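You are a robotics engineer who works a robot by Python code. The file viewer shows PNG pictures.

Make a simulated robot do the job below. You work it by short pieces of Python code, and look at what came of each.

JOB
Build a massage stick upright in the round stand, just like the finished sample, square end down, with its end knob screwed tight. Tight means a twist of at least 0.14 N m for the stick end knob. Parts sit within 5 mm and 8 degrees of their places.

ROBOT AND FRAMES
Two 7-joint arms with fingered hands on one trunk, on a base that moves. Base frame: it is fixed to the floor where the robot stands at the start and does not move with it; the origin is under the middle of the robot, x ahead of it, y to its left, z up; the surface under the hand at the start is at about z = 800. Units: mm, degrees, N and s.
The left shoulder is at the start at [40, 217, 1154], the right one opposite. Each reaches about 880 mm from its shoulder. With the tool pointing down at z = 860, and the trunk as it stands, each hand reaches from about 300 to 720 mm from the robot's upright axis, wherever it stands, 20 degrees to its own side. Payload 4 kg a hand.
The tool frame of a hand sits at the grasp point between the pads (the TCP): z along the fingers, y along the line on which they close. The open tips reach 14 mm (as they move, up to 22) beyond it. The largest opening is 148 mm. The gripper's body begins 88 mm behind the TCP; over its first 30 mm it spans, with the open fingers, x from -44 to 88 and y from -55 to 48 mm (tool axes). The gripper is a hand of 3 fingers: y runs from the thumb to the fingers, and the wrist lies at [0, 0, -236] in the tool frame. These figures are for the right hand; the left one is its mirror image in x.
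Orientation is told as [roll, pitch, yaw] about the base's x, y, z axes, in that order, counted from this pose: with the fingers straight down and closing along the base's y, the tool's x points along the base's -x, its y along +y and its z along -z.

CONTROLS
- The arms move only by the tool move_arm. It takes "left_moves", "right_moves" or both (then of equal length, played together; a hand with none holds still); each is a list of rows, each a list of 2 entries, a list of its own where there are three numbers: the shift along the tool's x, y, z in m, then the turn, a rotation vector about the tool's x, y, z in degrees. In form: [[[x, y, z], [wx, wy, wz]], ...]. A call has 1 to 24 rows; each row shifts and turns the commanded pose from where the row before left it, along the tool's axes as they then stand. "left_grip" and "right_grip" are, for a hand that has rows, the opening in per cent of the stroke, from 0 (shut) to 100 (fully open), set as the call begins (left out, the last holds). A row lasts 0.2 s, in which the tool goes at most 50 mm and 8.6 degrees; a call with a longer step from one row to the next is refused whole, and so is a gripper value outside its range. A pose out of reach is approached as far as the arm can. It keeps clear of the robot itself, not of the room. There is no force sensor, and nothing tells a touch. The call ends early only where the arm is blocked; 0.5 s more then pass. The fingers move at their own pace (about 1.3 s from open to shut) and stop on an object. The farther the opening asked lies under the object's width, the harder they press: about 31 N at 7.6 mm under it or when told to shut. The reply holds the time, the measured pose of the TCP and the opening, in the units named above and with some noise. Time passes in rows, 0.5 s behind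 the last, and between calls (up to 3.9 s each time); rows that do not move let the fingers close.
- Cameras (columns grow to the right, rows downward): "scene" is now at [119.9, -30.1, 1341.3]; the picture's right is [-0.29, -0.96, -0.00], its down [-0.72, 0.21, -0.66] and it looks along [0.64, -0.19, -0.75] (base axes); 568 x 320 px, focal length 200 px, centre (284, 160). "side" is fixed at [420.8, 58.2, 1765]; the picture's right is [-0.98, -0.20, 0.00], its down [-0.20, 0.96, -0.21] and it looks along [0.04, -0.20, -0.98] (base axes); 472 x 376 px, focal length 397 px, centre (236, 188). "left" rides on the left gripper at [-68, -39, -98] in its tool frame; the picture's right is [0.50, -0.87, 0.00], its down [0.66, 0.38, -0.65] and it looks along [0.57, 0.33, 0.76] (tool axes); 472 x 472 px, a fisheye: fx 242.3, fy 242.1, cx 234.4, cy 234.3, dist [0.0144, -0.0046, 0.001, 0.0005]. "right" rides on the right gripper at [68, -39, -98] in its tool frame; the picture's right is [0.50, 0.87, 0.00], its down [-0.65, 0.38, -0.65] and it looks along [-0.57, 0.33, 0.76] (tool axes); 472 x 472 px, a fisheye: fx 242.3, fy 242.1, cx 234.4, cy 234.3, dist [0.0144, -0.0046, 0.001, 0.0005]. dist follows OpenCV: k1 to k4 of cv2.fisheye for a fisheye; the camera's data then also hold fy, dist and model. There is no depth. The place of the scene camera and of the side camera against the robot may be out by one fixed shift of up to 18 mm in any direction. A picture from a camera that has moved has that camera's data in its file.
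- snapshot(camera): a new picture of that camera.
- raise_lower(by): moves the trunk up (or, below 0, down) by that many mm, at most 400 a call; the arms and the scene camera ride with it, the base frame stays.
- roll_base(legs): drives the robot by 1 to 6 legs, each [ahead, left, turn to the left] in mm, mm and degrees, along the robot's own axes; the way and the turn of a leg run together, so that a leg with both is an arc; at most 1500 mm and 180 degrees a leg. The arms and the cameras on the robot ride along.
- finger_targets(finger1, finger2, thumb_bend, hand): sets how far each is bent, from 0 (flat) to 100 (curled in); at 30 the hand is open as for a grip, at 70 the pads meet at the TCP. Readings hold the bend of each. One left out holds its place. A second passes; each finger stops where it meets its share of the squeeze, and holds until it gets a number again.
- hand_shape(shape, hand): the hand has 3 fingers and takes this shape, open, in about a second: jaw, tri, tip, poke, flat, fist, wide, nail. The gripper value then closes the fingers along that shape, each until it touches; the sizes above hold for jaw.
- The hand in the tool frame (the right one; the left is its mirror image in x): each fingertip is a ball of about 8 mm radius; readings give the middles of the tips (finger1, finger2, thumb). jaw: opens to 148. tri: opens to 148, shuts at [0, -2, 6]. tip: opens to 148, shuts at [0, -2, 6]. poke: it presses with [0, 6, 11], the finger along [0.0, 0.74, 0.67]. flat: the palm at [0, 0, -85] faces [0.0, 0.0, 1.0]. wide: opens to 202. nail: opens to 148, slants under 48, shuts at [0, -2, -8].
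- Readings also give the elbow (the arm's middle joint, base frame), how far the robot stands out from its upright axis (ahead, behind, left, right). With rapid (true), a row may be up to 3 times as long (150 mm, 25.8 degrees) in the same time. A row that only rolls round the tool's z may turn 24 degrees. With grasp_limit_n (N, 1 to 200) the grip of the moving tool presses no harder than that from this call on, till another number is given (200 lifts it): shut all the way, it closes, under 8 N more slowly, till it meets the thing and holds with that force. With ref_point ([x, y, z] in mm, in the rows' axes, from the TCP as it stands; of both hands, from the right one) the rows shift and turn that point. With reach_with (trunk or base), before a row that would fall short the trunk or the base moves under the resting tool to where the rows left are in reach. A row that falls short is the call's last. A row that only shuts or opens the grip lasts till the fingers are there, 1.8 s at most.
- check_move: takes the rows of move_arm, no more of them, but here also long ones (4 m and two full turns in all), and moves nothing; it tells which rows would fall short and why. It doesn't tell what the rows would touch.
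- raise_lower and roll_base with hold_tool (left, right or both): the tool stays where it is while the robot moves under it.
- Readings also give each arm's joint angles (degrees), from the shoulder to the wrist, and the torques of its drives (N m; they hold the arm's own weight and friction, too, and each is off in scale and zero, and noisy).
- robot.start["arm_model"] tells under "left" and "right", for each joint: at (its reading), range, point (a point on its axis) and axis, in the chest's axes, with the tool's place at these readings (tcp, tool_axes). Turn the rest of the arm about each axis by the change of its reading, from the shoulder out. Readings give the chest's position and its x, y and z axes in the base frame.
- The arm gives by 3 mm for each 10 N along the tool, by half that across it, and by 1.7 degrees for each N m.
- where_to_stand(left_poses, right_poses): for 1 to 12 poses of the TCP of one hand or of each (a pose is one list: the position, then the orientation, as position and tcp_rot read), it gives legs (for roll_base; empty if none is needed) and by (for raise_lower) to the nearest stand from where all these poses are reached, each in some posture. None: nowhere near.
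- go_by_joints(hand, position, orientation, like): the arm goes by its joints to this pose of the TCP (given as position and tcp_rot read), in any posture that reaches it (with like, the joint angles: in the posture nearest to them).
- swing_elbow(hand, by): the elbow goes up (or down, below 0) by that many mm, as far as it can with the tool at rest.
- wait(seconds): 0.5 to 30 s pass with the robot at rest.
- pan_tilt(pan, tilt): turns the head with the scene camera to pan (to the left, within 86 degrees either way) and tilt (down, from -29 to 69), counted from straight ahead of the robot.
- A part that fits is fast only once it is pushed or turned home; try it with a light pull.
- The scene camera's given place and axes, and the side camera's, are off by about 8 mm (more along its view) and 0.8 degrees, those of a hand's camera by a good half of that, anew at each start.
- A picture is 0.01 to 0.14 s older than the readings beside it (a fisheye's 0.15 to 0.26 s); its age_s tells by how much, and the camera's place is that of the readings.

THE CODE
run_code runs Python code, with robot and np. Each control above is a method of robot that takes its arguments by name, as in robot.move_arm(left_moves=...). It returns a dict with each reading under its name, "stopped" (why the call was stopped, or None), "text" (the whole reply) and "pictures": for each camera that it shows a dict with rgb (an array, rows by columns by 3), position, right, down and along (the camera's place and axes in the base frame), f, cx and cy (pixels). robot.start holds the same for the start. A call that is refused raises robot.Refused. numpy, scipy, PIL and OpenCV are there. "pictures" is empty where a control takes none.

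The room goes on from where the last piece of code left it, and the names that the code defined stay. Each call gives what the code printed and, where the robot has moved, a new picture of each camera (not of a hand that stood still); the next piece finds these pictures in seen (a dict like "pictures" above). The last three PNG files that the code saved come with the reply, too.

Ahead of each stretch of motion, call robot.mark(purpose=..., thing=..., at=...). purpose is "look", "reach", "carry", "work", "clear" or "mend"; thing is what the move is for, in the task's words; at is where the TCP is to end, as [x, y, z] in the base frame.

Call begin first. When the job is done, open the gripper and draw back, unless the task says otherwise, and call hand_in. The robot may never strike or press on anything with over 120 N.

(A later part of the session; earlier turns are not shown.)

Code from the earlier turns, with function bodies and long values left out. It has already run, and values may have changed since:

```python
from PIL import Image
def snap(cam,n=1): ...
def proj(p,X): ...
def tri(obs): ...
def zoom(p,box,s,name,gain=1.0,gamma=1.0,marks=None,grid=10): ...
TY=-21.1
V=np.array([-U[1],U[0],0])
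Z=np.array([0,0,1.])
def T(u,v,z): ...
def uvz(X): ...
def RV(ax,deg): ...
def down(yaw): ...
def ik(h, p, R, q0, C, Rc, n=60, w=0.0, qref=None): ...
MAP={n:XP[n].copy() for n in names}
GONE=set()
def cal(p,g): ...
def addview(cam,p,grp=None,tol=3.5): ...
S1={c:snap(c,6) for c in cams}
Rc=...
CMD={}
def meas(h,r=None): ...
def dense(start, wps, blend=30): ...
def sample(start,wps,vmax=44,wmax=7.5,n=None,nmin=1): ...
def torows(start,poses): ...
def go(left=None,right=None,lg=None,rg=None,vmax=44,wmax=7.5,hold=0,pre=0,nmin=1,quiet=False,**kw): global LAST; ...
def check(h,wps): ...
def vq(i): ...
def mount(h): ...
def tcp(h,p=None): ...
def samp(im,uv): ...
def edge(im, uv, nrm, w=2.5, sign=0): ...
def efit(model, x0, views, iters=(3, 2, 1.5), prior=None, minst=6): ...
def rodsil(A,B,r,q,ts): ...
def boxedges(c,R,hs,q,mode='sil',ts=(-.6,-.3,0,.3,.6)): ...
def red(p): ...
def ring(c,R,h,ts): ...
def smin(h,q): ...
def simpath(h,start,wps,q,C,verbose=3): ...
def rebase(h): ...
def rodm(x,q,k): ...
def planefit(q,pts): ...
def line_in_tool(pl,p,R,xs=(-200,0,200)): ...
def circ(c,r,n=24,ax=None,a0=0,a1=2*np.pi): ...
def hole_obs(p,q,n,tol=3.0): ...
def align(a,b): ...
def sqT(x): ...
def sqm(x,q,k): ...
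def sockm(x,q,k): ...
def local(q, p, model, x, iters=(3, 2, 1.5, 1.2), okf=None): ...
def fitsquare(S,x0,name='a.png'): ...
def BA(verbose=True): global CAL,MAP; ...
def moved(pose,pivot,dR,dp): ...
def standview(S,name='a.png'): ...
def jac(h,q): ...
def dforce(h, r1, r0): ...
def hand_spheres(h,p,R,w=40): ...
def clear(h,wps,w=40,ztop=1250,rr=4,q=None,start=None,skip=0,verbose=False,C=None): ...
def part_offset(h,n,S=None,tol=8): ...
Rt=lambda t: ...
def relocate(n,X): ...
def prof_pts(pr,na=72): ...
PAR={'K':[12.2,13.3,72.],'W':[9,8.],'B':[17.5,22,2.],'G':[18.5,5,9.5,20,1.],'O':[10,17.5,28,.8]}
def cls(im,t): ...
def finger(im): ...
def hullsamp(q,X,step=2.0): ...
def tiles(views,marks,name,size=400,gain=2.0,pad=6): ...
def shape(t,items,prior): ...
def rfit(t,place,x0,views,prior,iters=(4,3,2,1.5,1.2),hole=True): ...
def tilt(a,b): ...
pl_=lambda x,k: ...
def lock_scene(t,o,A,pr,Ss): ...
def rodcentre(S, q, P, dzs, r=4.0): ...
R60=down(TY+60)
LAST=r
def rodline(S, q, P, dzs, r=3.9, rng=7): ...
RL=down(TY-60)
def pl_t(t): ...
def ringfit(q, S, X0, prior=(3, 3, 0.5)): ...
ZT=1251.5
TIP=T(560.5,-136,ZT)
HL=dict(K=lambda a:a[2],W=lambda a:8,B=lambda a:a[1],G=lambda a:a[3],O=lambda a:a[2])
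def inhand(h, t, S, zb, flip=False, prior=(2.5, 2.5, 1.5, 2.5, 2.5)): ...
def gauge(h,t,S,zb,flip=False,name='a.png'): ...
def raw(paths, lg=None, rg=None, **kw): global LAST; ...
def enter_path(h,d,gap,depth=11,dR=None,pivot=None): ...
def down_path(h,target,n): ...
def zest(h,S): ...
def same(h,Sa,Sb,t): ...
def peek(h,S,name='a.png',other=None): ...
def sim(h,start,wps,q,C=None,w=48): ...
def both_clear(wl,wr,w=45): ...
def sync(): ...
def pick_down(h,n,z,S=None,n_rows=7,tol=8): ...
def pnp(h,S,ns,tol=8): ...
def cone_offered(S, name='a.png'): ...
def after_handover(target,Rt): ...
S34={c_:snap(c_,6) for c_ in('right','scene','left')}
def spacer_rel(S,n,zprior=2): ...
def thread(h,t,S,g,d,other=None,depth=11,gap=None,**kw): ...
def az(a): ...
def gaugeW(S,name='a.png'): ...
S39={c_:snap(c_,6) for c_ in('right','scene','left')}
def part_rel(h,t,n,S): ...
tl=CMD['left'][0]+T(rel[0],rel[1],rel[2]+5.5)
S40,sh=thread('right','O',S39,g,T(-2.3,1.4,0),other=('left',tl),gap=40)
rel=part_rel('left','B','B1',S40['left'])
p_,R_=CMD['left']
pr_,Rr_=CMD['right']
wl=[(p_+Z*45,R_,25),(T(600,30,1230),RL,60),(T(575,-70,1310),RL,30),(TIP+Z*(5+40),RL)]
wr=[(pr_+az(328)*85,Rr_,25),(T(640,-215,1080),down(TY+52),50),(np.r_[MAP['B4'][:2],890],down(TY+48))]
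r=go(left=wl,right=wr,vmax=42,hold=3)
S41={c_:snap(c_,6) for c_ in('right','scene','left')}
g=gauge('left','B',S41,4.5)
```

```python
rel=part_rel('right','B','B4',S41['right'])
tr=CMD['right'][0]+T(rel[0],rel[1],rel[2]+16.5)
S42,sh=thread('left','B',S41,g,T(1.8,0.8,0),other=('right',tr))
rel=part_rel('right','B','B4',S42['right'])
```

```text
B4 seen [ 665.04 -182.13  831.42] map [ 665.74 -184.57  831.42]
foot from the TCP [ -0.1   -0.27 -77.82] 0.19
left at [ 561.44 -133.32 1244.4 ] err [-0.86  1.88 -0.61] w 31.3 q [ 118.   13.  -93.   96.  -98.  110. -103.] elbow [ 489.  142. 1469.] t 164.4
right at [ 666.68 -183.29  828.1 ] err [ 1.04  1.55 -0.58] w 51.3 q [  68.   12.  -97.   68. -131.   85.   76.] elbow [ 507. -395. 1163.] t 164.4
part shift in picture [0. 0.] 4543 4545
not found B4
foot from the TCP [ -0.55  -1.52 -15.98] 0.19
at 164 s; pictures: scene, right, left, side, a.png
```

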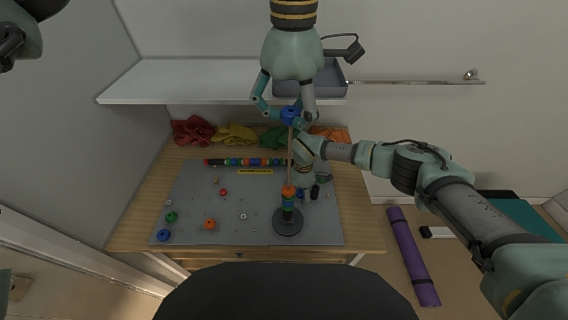

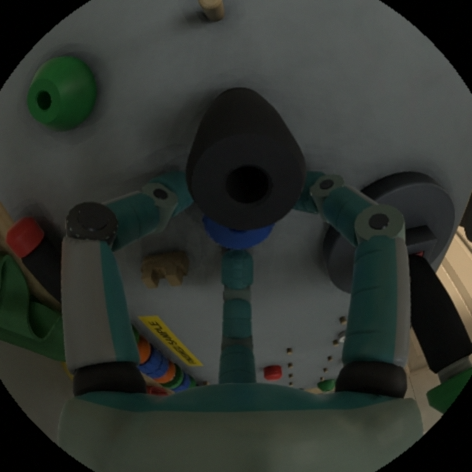

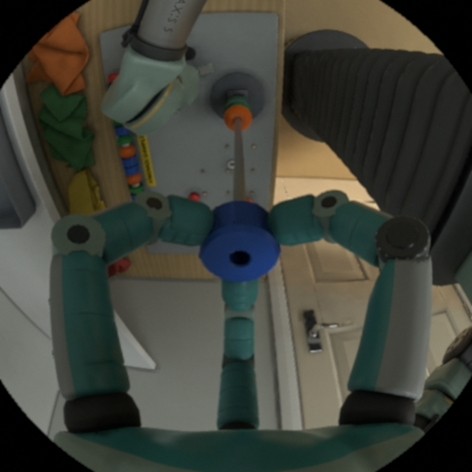

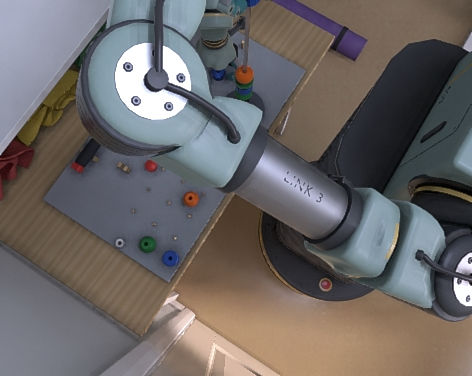

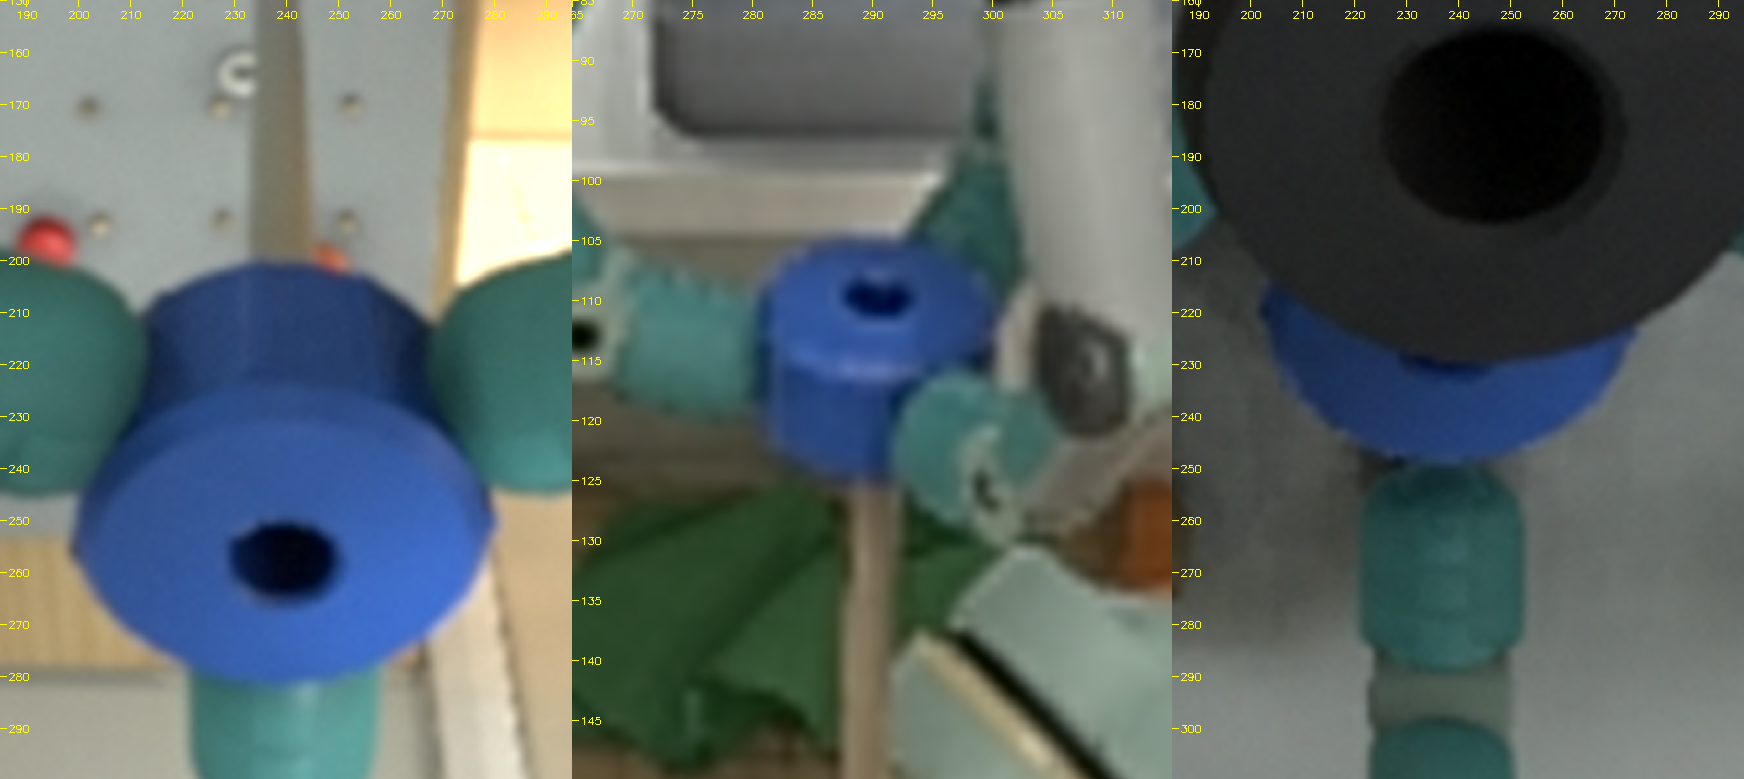

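```python
r=go(left=[(CMD['left'][0]-Z*44,CMD['left'][1])],right=[(CMD['right'][0]+T(0,-0.7,0.3),CMD['right'][1])],vmax=16)
robot.mark(purpose='clear',thing='second blue roller',at=CMD['left'][0].tolist())
r=go(left=[],right=[],lg=32.3,rg=0,grasp_limit_n=7,hold=2); print(r['left_fingertips'],r['right_fingertips'])
GONE.add('B4')
assert 28<r['right_grip_width']<38
sync(); p_,R_=CMD['left']; pr_,Rr_=CMD['right']
wl=[(p_+T(0,100,4),R_,35),(T(545,90,1100),down(TY-75),60),(np.r_[MAP['O1'][:2],875],down(TY-90))]
wr=[(pr_+Z*110,Rr_,30),(T(635,-245,1120),R60,60),(T(600,-225,1325),R60,55),(TIP+Z*(16.5+40),R60)]
clear('left',wl,w=48,ztop=ZT); clear('right',wr,w=36,ztop=ZT); both_clear(wl,wr)
robot.mark(purpose='carry',thing='third blue roller',at=(TIP-Z*45).tolist())
r=go(left=wl,right=wr,vmax=42,hold=3)
S43={c_:snap(c_,6) for c_ in('right','scene','left')}
g=gauge('right','B',S43,16)
```

```text
left rows 3 at [ 560.99 -134.67 1201.  ] err [-1.31  0.53 -0.01] [-0.12 -0.19 -0.2 ] w 31.3 q [ 113.   13.  -95.  100. -101.  105.  -98.] elbow [ 503.  140. 1442.] chest z 1299.3 t 165.6
right rows 3 at [ 664.59 -183.98  826.5 ] err [-1.05  1.55 -2.48] [0.05 0.36 0.1 ] w 51.3 q [  68.   12.  -97.   68. -131.   85.   77.] elbow [ 506. -394. 1163.] chest z 1299.3 t 165.6
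left rows 3 at [ 561.33 -134.97 1201.1 ] err [-0.97  0.23  0.09] [-0.12 -0.19 -0.2 ] w 48.3 q [ 113.   13.  -95.  100. -101.  105.  -98.] elbow [ 503.  140. 1442.] chest z 1299.2 t 167.2
right rows 3 at [ 666.77 -185.18  827.2 ] err [ 1.13  0.36 -1.78] [0.05 0.36 0.1 ] w 32.3 q [  68.   12.  -97.   68. -131.   85.   77.] elbow [ 506. -394. 1163.] chest z 1299.2 t 167.2
[[-28.2, 14.7, -8.4], [27.7, 14.9, -8.8], [0.3, -31.6, -7.7]] [[18.2, 11.0, 6.0], [-17.7, 9.0, 5.8], [-0.1, -25.5, 4.9]]
left {'rod': 13, 'shelf': 169, 'wall': 44, 'handle': 194} ik err 0.0 q end [  82.   48. -118.  112. -129.   73. -130.]
right {'rod': 43, 'shelf': 61, 'wall': 522, 'handle': 775} ik err 0.0 q end [ 119.   13.  -85.   89. -106.  125.   66.]
hand to hand 68 rows 16
left rows 19 at [540.61 127.89 876.6 ] err [1.23 0.19 1.6 ] [-0.2 -0.2  0.1] w 48.4 q [  83.   49. -117.  113. -130.   73. -130.] elbow [ 427.  344. 1251.] chest z 1297.7 t 172.1
right rows 19 at [ 561.88 -138.08 1307.7 ] err [ 1.38 -2.08 -0.3 ] [0.27 0.07 0.  ] w 32.4 q [ 119.   14.  -85.   90. -105.  126.   66.] elbow [ 486. -404. 1479.] chest z 1297.7 t 172.1
part [ 562.72 -138.71 1291.66    0.98    0.24] res 0.16 in tool [-1.04 -2.39 15.56]
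scene shift [-0.04 -1.01] 0.06497428819691194
gap 40.6 hand 3.9 0.002 0.5 [-1.  0.  0.] scene 4.2 -0.002 0.58 => move [-3.89  4.41  0.  ]
at 172 s; pictures: scene, right, left, side, a.png
```

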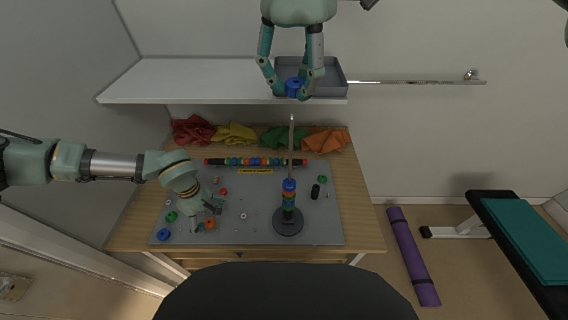

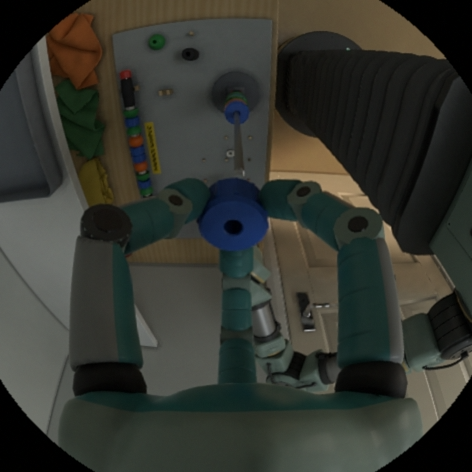

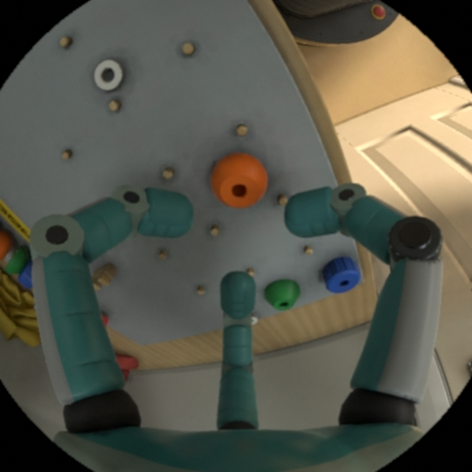

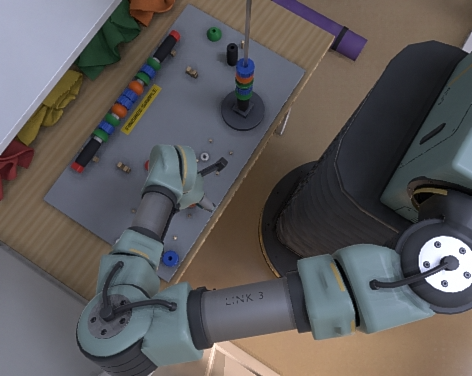

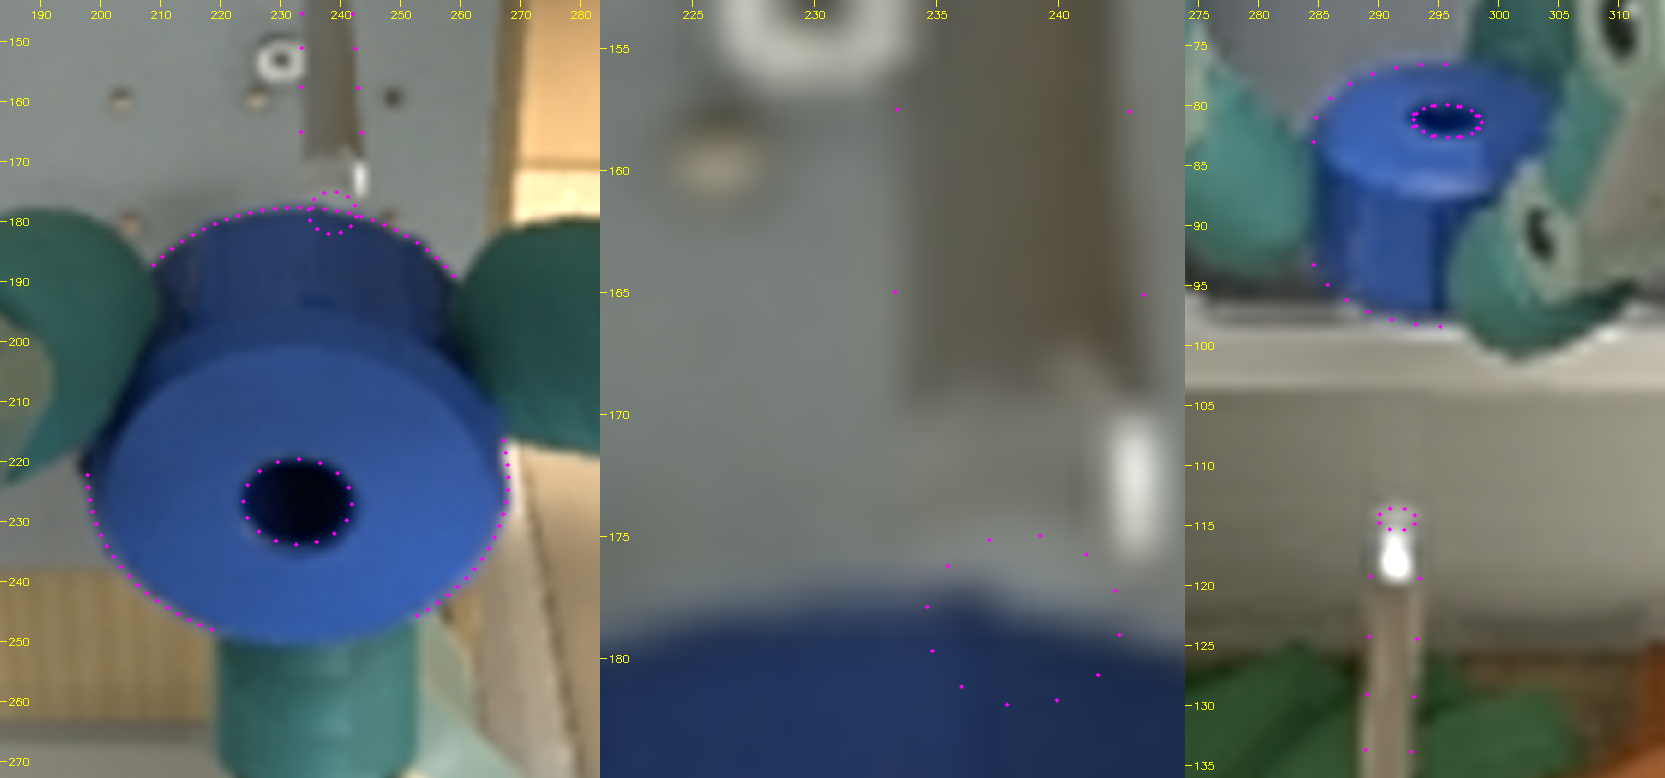

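```python
rel=part_rel('left','O','O1',S43['left'])
tl=CMD['left'][0]+T(rel[0],rel[1],rel[2]+4.3)
S44,sh=thread('right','B',S43,g,T(-4.0,4.4,0),other=('left',tl))
rel=part_rel('left','O','O1',S44['left'])
```

```text
O1 seen [541.14 126.44 837.5 ] map [539.37 127.7  837.5 ]
foot from the TCP [ -1.59  -1.44 -65.47] 0.11
right at [ 556.47 -132.67 1258.1 ] err [-0.03 -1.07  1.67] w 32.4 q [ 113.   14.  -84.   96. -109.  122.   73.] elbow [ 503. -406. 1442.] t 174.5
left at [539.98 125.08 813.4 ] err [ 2.2  -1.18 -0.43] w 48.4 q [  75.   46. -118.  106. -133.   67. -128.] elbow [ 431.  330. 1212.] t 174.5
part shift in picture [-0.1 -0.1] 3840 3840
O1 seen [540.61 128.02 837.5 ] map [539.37 127.7  837.5 ]
foot from the TCP [ 1.04  1.91 -3.34] 0.2
at 175 s; pictures: scene, right, left, side, a.png
```

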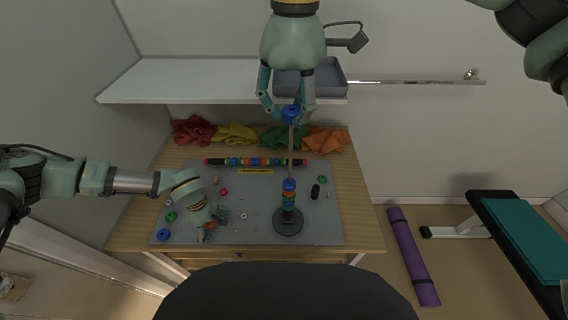

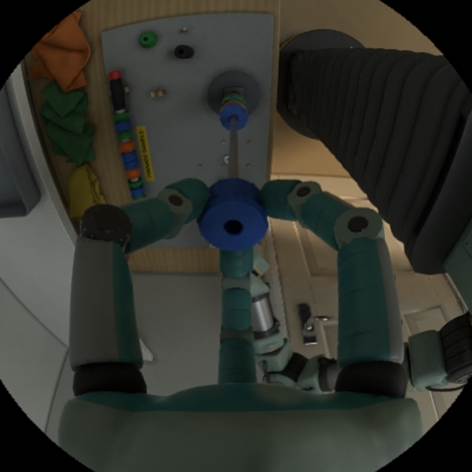

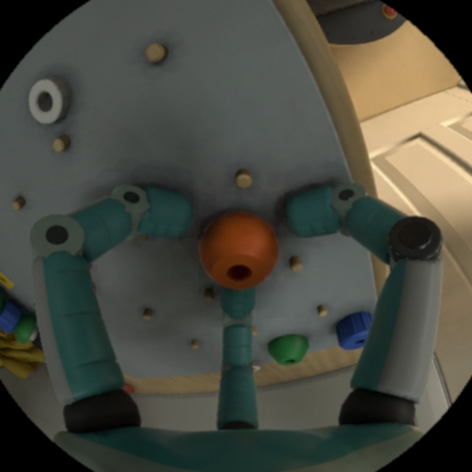

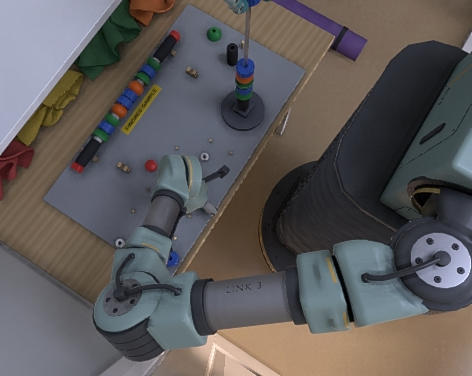

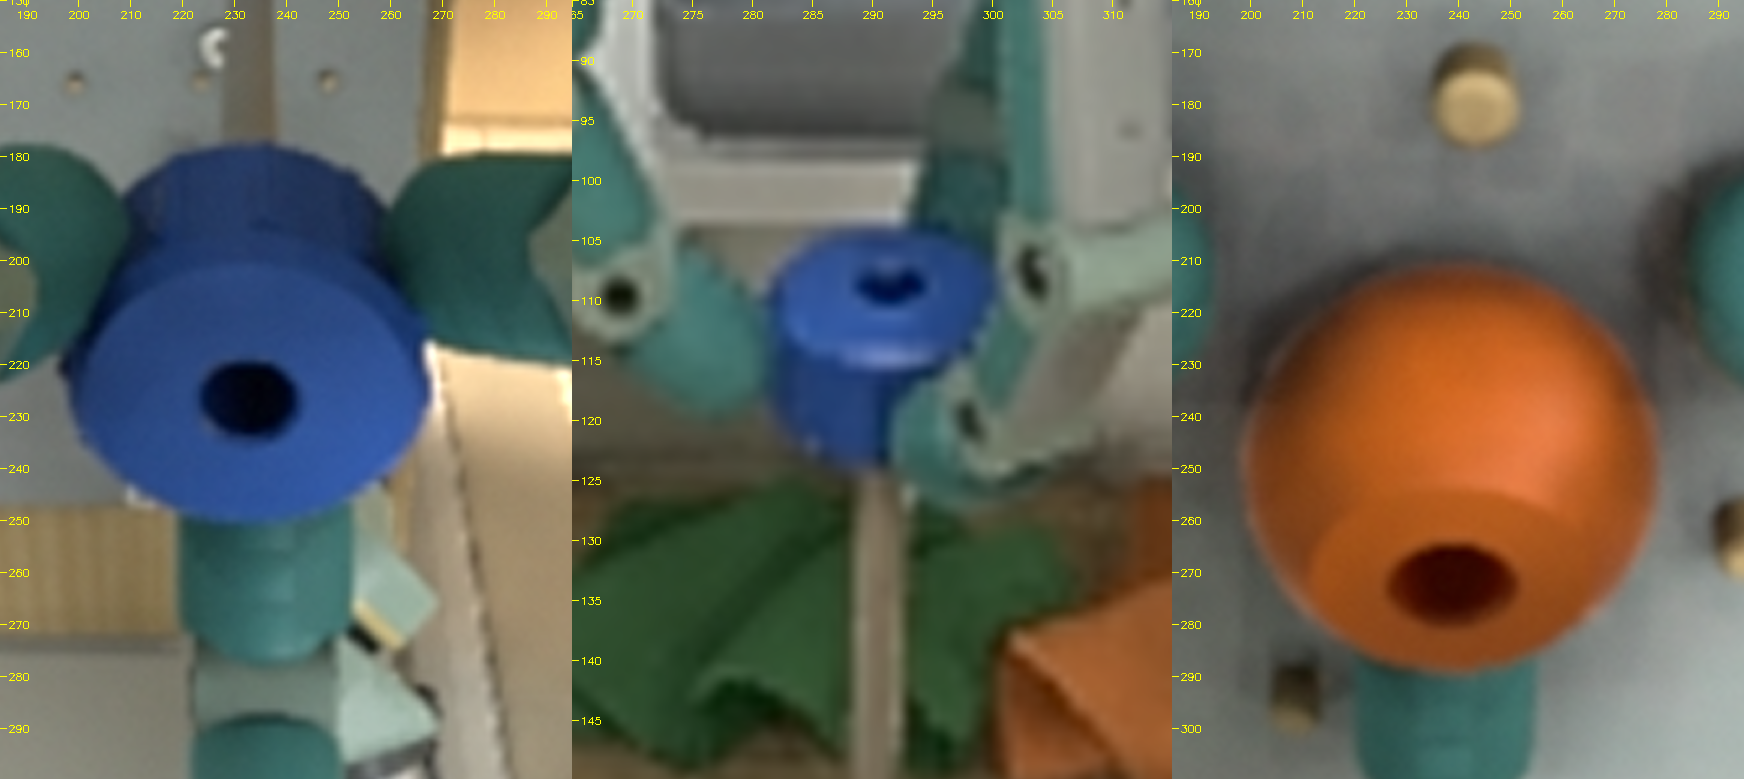

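```python
r=go(right=[(CMD['right'][0]-Z*54,CMD['right'][1])],left=[(CMD['left'][0]+T(0.7,1.3,0.7),CMD['left'][1])],vmax=17)
robot.mark(purpose='clear',thing='third blue roller',at=CMD['right'][0].tolist())
r=go(left=[],right=[],lg=0,rg=37,grasp_limit_n=7,hold=2); print(r['left_fingertips'],r['right_fingertips'])
GONE.add('O1')
qs_=cal(S43['scene'],'scene1'); q1=vq(7)
a=zoom(S43['scene'],(325,80,365,115),12,None,1.3); b=zoom(S1['scene'],(340,30,380,65),12,None,1.3)
q_=cal(S34['left'],'left')
Image.fromarray(np.hstack([a,b])).save('a.png')
print(uvz(tri([(qs_,(347,104)),(q1,(359.5,53.5))])[0]),uvz(tri([(qs_,(347.5,98.5)),(q1,(360.5,46.5))])[0]))
# the right wrist over the blue roller, as the left camera saw it from above
qL_=cal(S42['left'],'left'); W_=T(666.7,-183.3,828+236)
mk=np.concatenate([proj(qL_,circ(W_,r_,36)[0]) for r_ in(0.1,40,50,60)])
zoom(S42['left'],(80,0,230,150),6,'b.png',1.3,marks=mk)
```

```text
left rows 5 at [539.02 127.28 814.8 ] err [ 0.54 -0.27  0.27] [-0.2 -0.2  0.1] w 48.4 q [  75.   46. -118.  106. -133.   67. -128.] elbow [ 432.  330. 1213.] chest z 1297.5 t 176.1
right rows 5 at [ 556.62 -132.5  1202.8 ] err [ 0.12 -0.9   0.37] [ 0.22 -0.01  0.  ] w 32.3 q [ 107.   15.  -85.  101. -112.  117.   79.] elbow [ 514. -411. 1404.] chest z 1297.5 t 176.1
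left rows 3 at [539.11 127.31 814.3 ] err [ 0.63 -0.24 -0.23] [-0.2 -0.2  0.1] w 33.4 q [  75.   46. -118.  106. -133.   67. -128.] elbow [ 432.  330. 1213.] chest z 1297.5 t 177.6
right rows 3 at [ 556.58 -132.41 1203.1 ] err [ 0.08 -0.81  0.67] [ 0.22 -0.01  0.  ] w 54.7 q [ 107.   15.  -85.  101. -112.  118.   79.] elbow [ 514. -411. 1404.] chest z 1297.5 t 177.6
[[-20.6, 11.3, -9.6], [20.3, 11.7, -9.3], [-0.5, -25.1, -9.3]] [[31.7, 16.5, 6.1], [-31.1, 16.8, 5.7], [0.1, -34.4, 5.5]]
[ 789.21 -311.07 1129.31] [ 798.53 -311.66 1142.4 ]
at 178 s; pictures: scene, right, left, side, a.png, b.png
```

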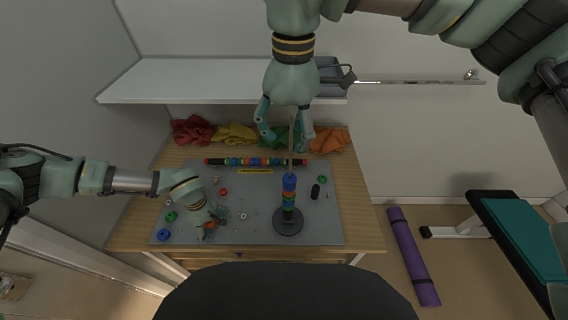

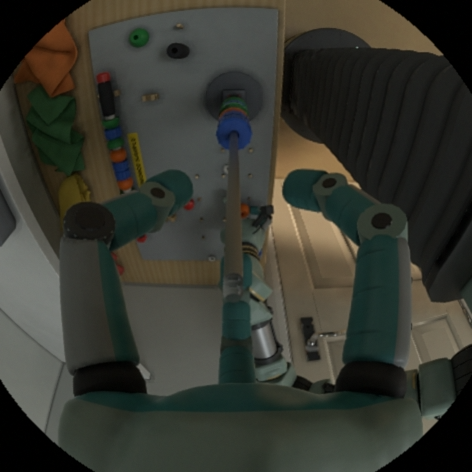

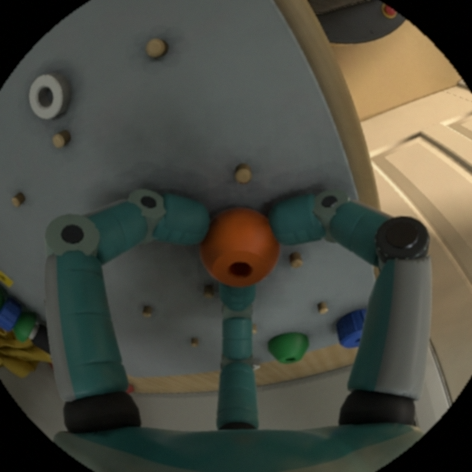

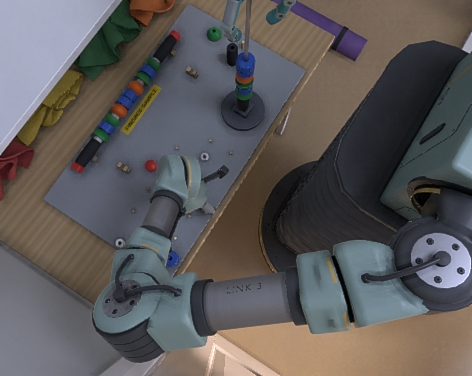

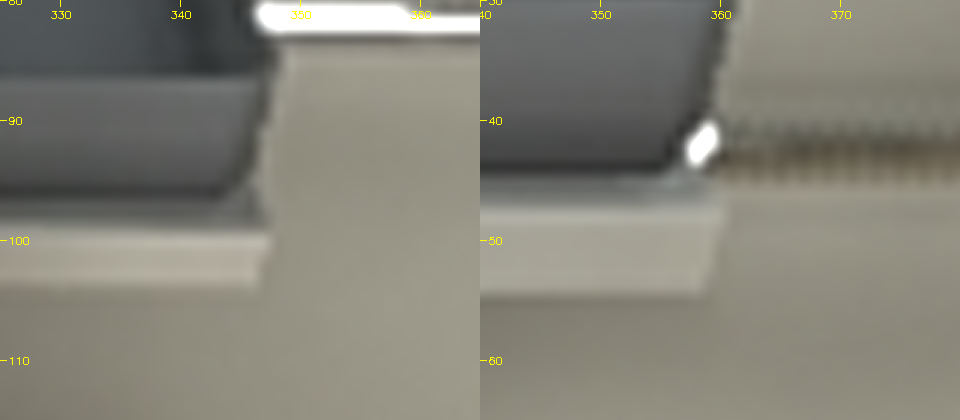

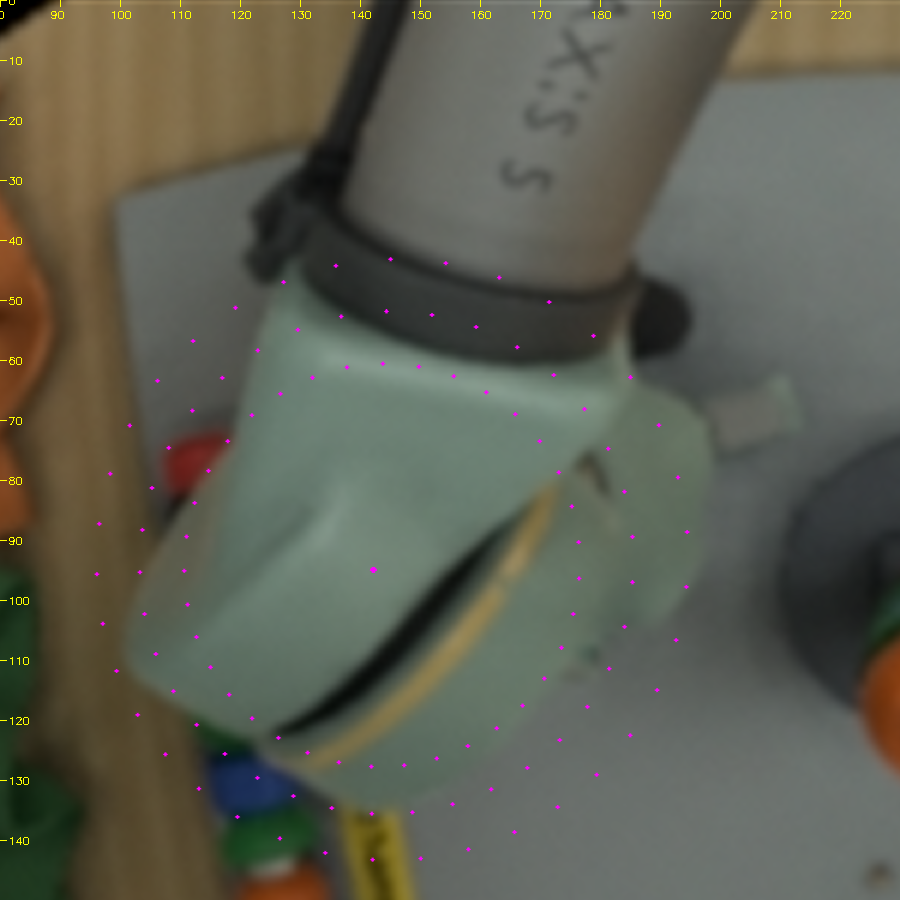

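```python
S={c:snap(c,3) for c in ('left','right','scene','side')}
a=zoom(S['scene'],(0,0,568,320),2.4,'a.png',1.3,.9,grid=50)
b=zoom(S['side'],(0,0,472,376),2.6,'b.png',1.3,.9,grid=50)
c=np.hstack([zoom(S['left'],(0,0,472,472),1.6,None,1.4,.9,grid=50),zoom(S['right'],(0,0,472,472),1.6,None,1.4,.9,grid=50)]); Image.fromarray(c).save('c.png')
print(LAST['text'])
for h in CMD: print(h,uvz(CMD[h][0]))
```

```text
t: 177.6
left_position: [548.8, -75.3, 814.3]
left_tcp_rot: [0.2, -0.2, -111.0]
left_grip_width: 33.4
left_shape: nail
left_bend: [66.0, 67.0, 54.0]
left_fingertips: [[-20.6, 11.3, -9.6], [20.3, 11.7, -9.3], [-0.5, -25.1, -9.3]]
left_joint angles: [74.9, 45.7, -117.7, 105.8, -132.8, 66.9, -127.9]
left_joint torques: [17.44, 1.5, 2.96, -1.19, -0.21, 0.15, 0.18]
left_elbow: [521.5, 152.3, 1213.1]
right_position: [471.6, -323.9, 1203.1]
right_tcp_rot: [0.1, -0.2, 38.9]
right_grip_width: 54.7
right_shape: jaw
right_bend: [55.0, 55.0, 55.0]
right_fingertips: [[31.7, 16.5, 6.1], [-31.1, 16.8, 5.7], [0.1, -34.4, 5.5]]
right_joint angles: [106.7, 14.7, -84.8, 101.3, -111.8, 117.5, 78.7]
right_joint torques: [18.01, 1.01, 7.38, -1.43, 0.01, -0.04, 0.09]
right_elbow: [331.4, -568.4, 1404.3]
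left joints allow a turn about the tool's z of: [60.0, -330.0]
right joints allow a turn about the tool's z of: [120.0, -250.0]
trunk travel left (down, up): [-469.0, 37.0]
robot x, y, heading: [73.0, -165.8, -21.2]
stands out: [497.0, 276.0, 538.0, 334.0]
chest position: [80.1, -168.2, 1297.5]
chest axes: [[0.9325, -0.3611, -0.0045], [0.3611, 0.9325, -0.0011], [0.0046, -0.0006, 1.0]]
head pan, tilt: [0.0, 47.9]
left [538.48 127.55 814.53]
right [ 556.5  -131.6  1202.43]
at 178 s; pictures: a.png, b.png, c.png
```

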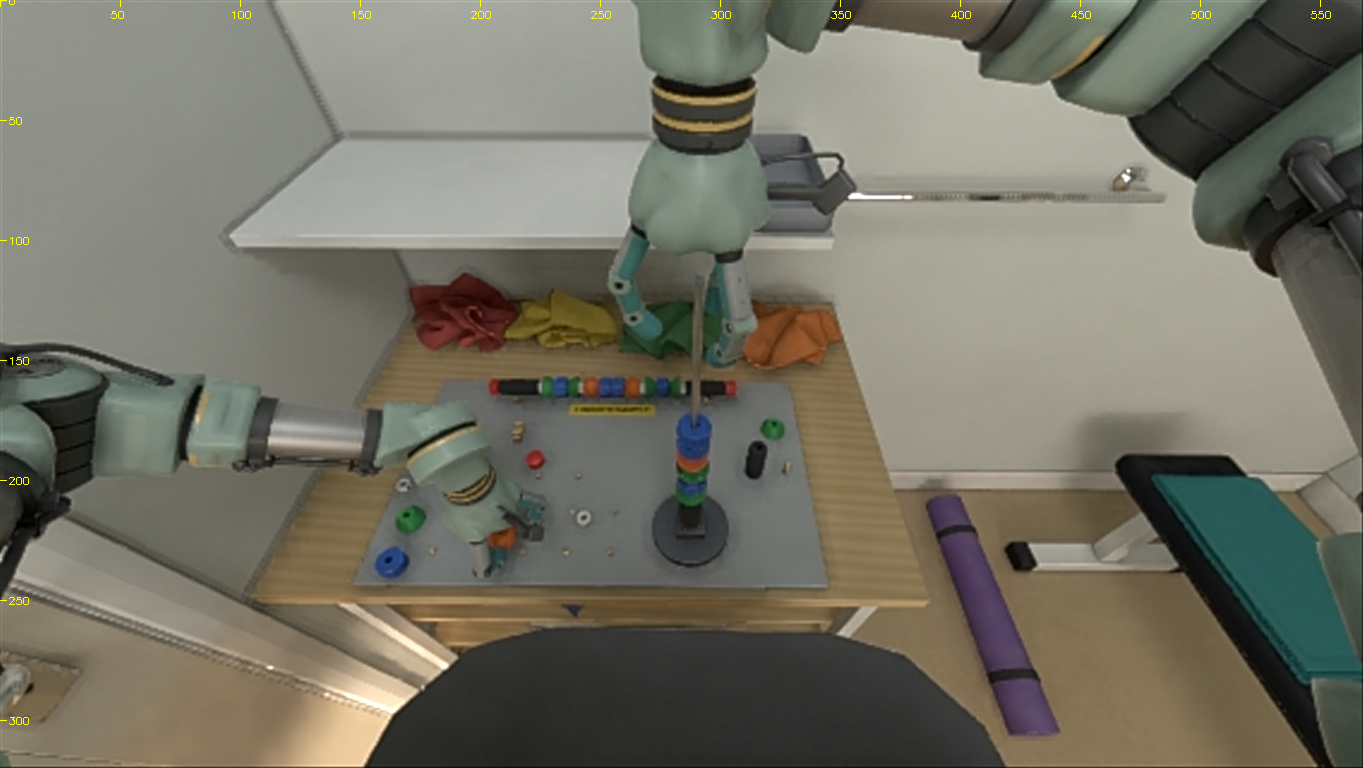

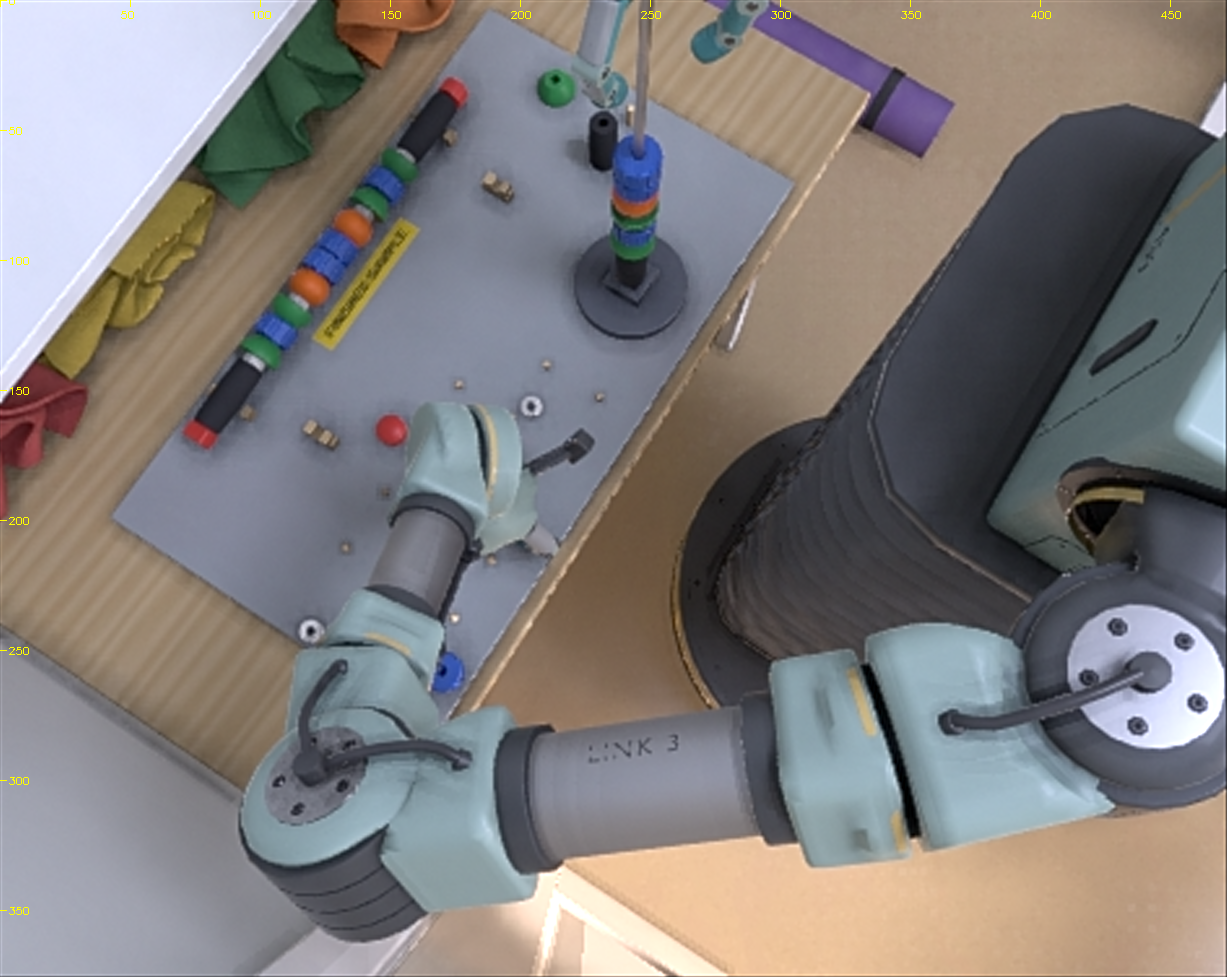

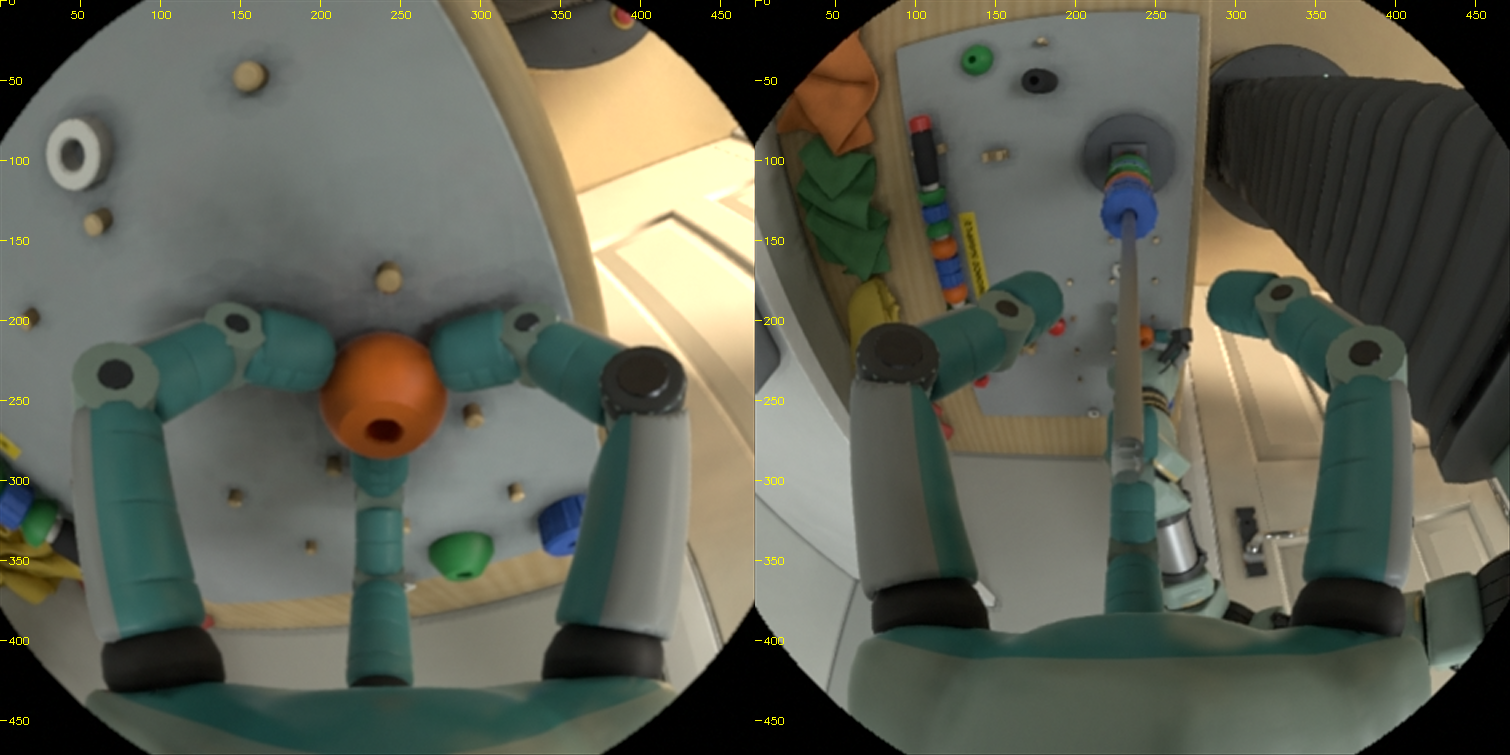

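```python
pL,RLc=CMD['left']; pR,RRc=CMD['right']
wl=[(pL+Z*45,RLc,20),(T(575,70,1150),down(TY-75),60),(T(575,-50,1312),RL,40),(TIP+Z*(4.5+40),RL)]
G4=MAP['G4']; print(uvz(G4))
Rtilt=RV(V,-13)@R60
wr=[(pR+az(328)*88,R60,25),(T(665,-245,1060),RV(V,-8)@R60,50),(T(728,-274,872),Rtilt)]
clear('left',wl,36); clear('right',wr,55,verbose=True); both_clear(wl,wr)
print(sim('right',CMD['right'],wr+[(T(739,-275,823),R60)],np.array(LAST['right_joint angles'])))
def shelfd(h,ps,q):
    C=np.array(LAST['chest position']); out=[]
    for p,R in ps:
        q,e,a,pts=ik(h,p,R,q,C,Rc,n=25); Y=uvz(np.linspace(pts[5],pts[3],8)); Y=np.r_[Y,uvz(np.linspace(p,pts[5],5))]
        d=np.hypot(np.clip(788-Y[:,0],0,None),np.clip(1125-Y[:,2],0,None)+np.clip(Y[:,2]-1200,0,None)); out.append((round(d.min()),round(e,1),round(q[3])))
    return out
w2=wr+[(T(739,-275,823),R60)]
print(shelfd('right',sample(CMD['right'],w2,n=30),np.array(LAST['right_joint angles'])))
r=robot.check_move(right_moves=torows(CMD['right'],[w[:2] for w in w2])); print(r['text'])
```

```text
[ 739.23 -274.62  829.55]
left {'rod': 35, 'shelf': 163, 'wall': 50, 'handle': 175} ik err 0.0 q end [ 124.   11.  -94.   88.  -95.  114. -111.]
0 [ 107.   16.  -87.   98. -112.  117.   74.] [ 513. -413. 1404.] 13.0 9 922
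1 [ 107.   17.  -90.   92. -112.  117.   66.] [ 511. -424. 1405.] 33.0 9 932
2 [ 106.   20.  -92.   90. -114.  114.   63.] [ 511. -438. 1393.] 46.0 9 939
3 [ 102.   23.  -92.   93. -118.  110.   65.] [ 511. -457. 1368.] 50.0 9 947
4 [  98.   25.  -94.   96. -121.  106.   67.] [ 509. -473. 1344.] 65.0 9 953
5 [  94.   28.  -95.   97. -125.  101.   68.] [ 506. -486. 1319.] 74.0 11 956
6 [  90.   29.  -96.   96. -128.   97.   69.] [ 504. -492. 1294.] 76.0 11 954
7 [  85.   28.  -97.   93. -131.   92.   69.] [ 504. -491. 1268.] 85.0 11 946
8 [  81.   28.  -97.   88. -133.   88.   69.] [ 502. -487. 1243.] 95.0 11 936
9 [  77.   27.  -97.   83. -135.   83.   68.] [ 500. -480. 1218.] 106.0 11 923
10 [  74.   25.  -97.   78. -136.   79.   67.] [ 498. -474. 1200.] 113.0 11 913
11 [  72.   25.  -97.   76. -136.   77.   66.] [ 496. -469. 1191.] 117.0 11 907
right {'rod': 13, 'shelf': 54, 'wall': 524, 'handle': 843} ik err 0.0 q end [  72.   25.  -97.   76. -136.   77.   66.]
hand to hand 139 rows 17
(array([  69.17,   12.  ,  -96.37,   42.82, -119.48,   80.38,   40.28]), {'err': 0.02, 'smin': 0.18, 'lim': 28.91, 'ev': -390.2, 'handle': 828.54, 'rod': 11.64, 'chest': 443.18}, array([ 508., -390., 1166.]))
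[(224, np.float64(0.0), 99), (209, np.float64(0.0), 97), (194, np.float64(0.0), 95), (179, np.float64(0.0), 92), (164, np.float64(0.0), 90), (154, np.float64(0.0), 89), (150, np.float64(0.0), 91), (146, np.float64(0.0), 92), (142, np.float64(0.0), 94), (139, np.float64(0.0), 95), (136, np.float64(0.0), 96), (135, np.float64(0.0), 97), (134, np.float64(0.0), 97), (130, np.float64(0.0), 97), (128, np.float64(0.0), 96), (127, np.float64(0.0), 96), (126, np.float64(0.0), 94), (122, np.float64(0.0), 93), (120, np.float64(0.0), 91), (122, np.float64(0.0), 89), (118, np.float64(0.0), 87), (117, np.float64(0.0), 85), (117, np.float64(0.0), 83), (118, np.float64(0.0), 80), (111, np.float64(0.0), 76), (101, np.float64(0.0), 69), (91, np.float64(0.0), 62), (85, np.float64(0.0), 54), (83, np.float64(0.0), 47), (82, np.float64(0.0), 43)]
every row is in reach
right fingertips at the last pose, as now bent (base frame): [[556.0, -529.0, 817.0], [604.0, -490.0, 817.0], [613.0, -550.0, 817.0]]
at 178 s; pictures: scene, side
```

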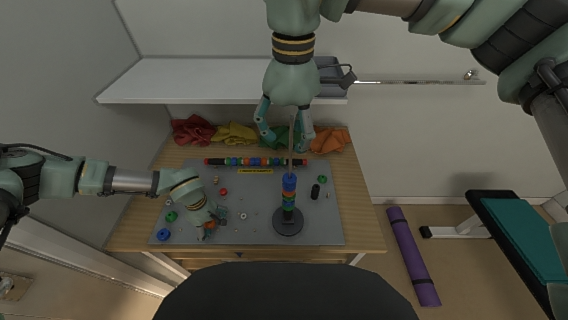

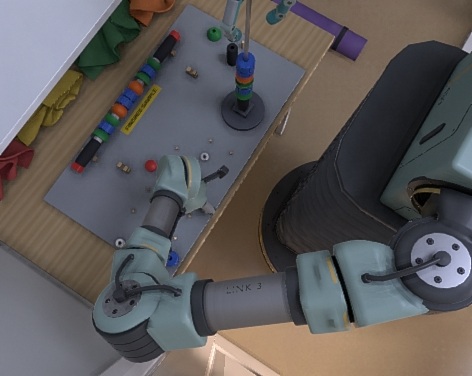

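```python
robot.mark(purpose='carry',thing='orange roller of the massage stick',at=[float(x) for x in TIP+Z*44.5])
go(left=wl,right=wr,hold=3)
S={c:snap(c,4) for c in ('right','scene','left')}
g=gauge('left','O',S,4.5)
off,_=part_offset('right','G4',S['right'],10); print(uvz(off))
zoom(S['right'],(100,80,370,350),3.2,'b.png',1.6,.9,grid=50,marks=proj(cal(S['right'],'right'),MAP['G4']));
```

```text
left rows 19 at [ 559.85 -135.87 1298.1 ] err [-0.65  0.13  2.1 ] [ 0.05 -0.09 -0.1 ] w 32.7 q [ 124.   12.  -94.   90.  -95.  114. -110.] elbow [ 473.  131. 1505.] chest z 1298.1 t 182.3
right rows 19 at [ 729.97 -273.98  872.8 ] err [1.97 0.02 0.8 ] [0.1  0.29 0.29] w 54.7 q [  73.   25.  -97.   77. -136.   78.   67.] elbow [ 495. -473. 1192.] chest z 1298.1 t 182.3
part [ 559.69 -133.2  1293.      0.6     0.3 ] res 0.16 in tool [1.54 0.08 4.3 ]
scene shift [ 0.71 -0.63] 0.12301517562587622
gap 41.3 hand -0.7 -0.002 0.51 [-1.   -0.03  0.  ] scene -0.8 0.005 0.58 => move [ 0.73 -0.82  0.  ]
G4 seen [ 738.98 -274.37  829.55] map [ 739.23 -274.62  829.55]
[  9.69   0.9  -42.53]
at 182 s; pictures: scene, right, left, side, a.png, b.png
```

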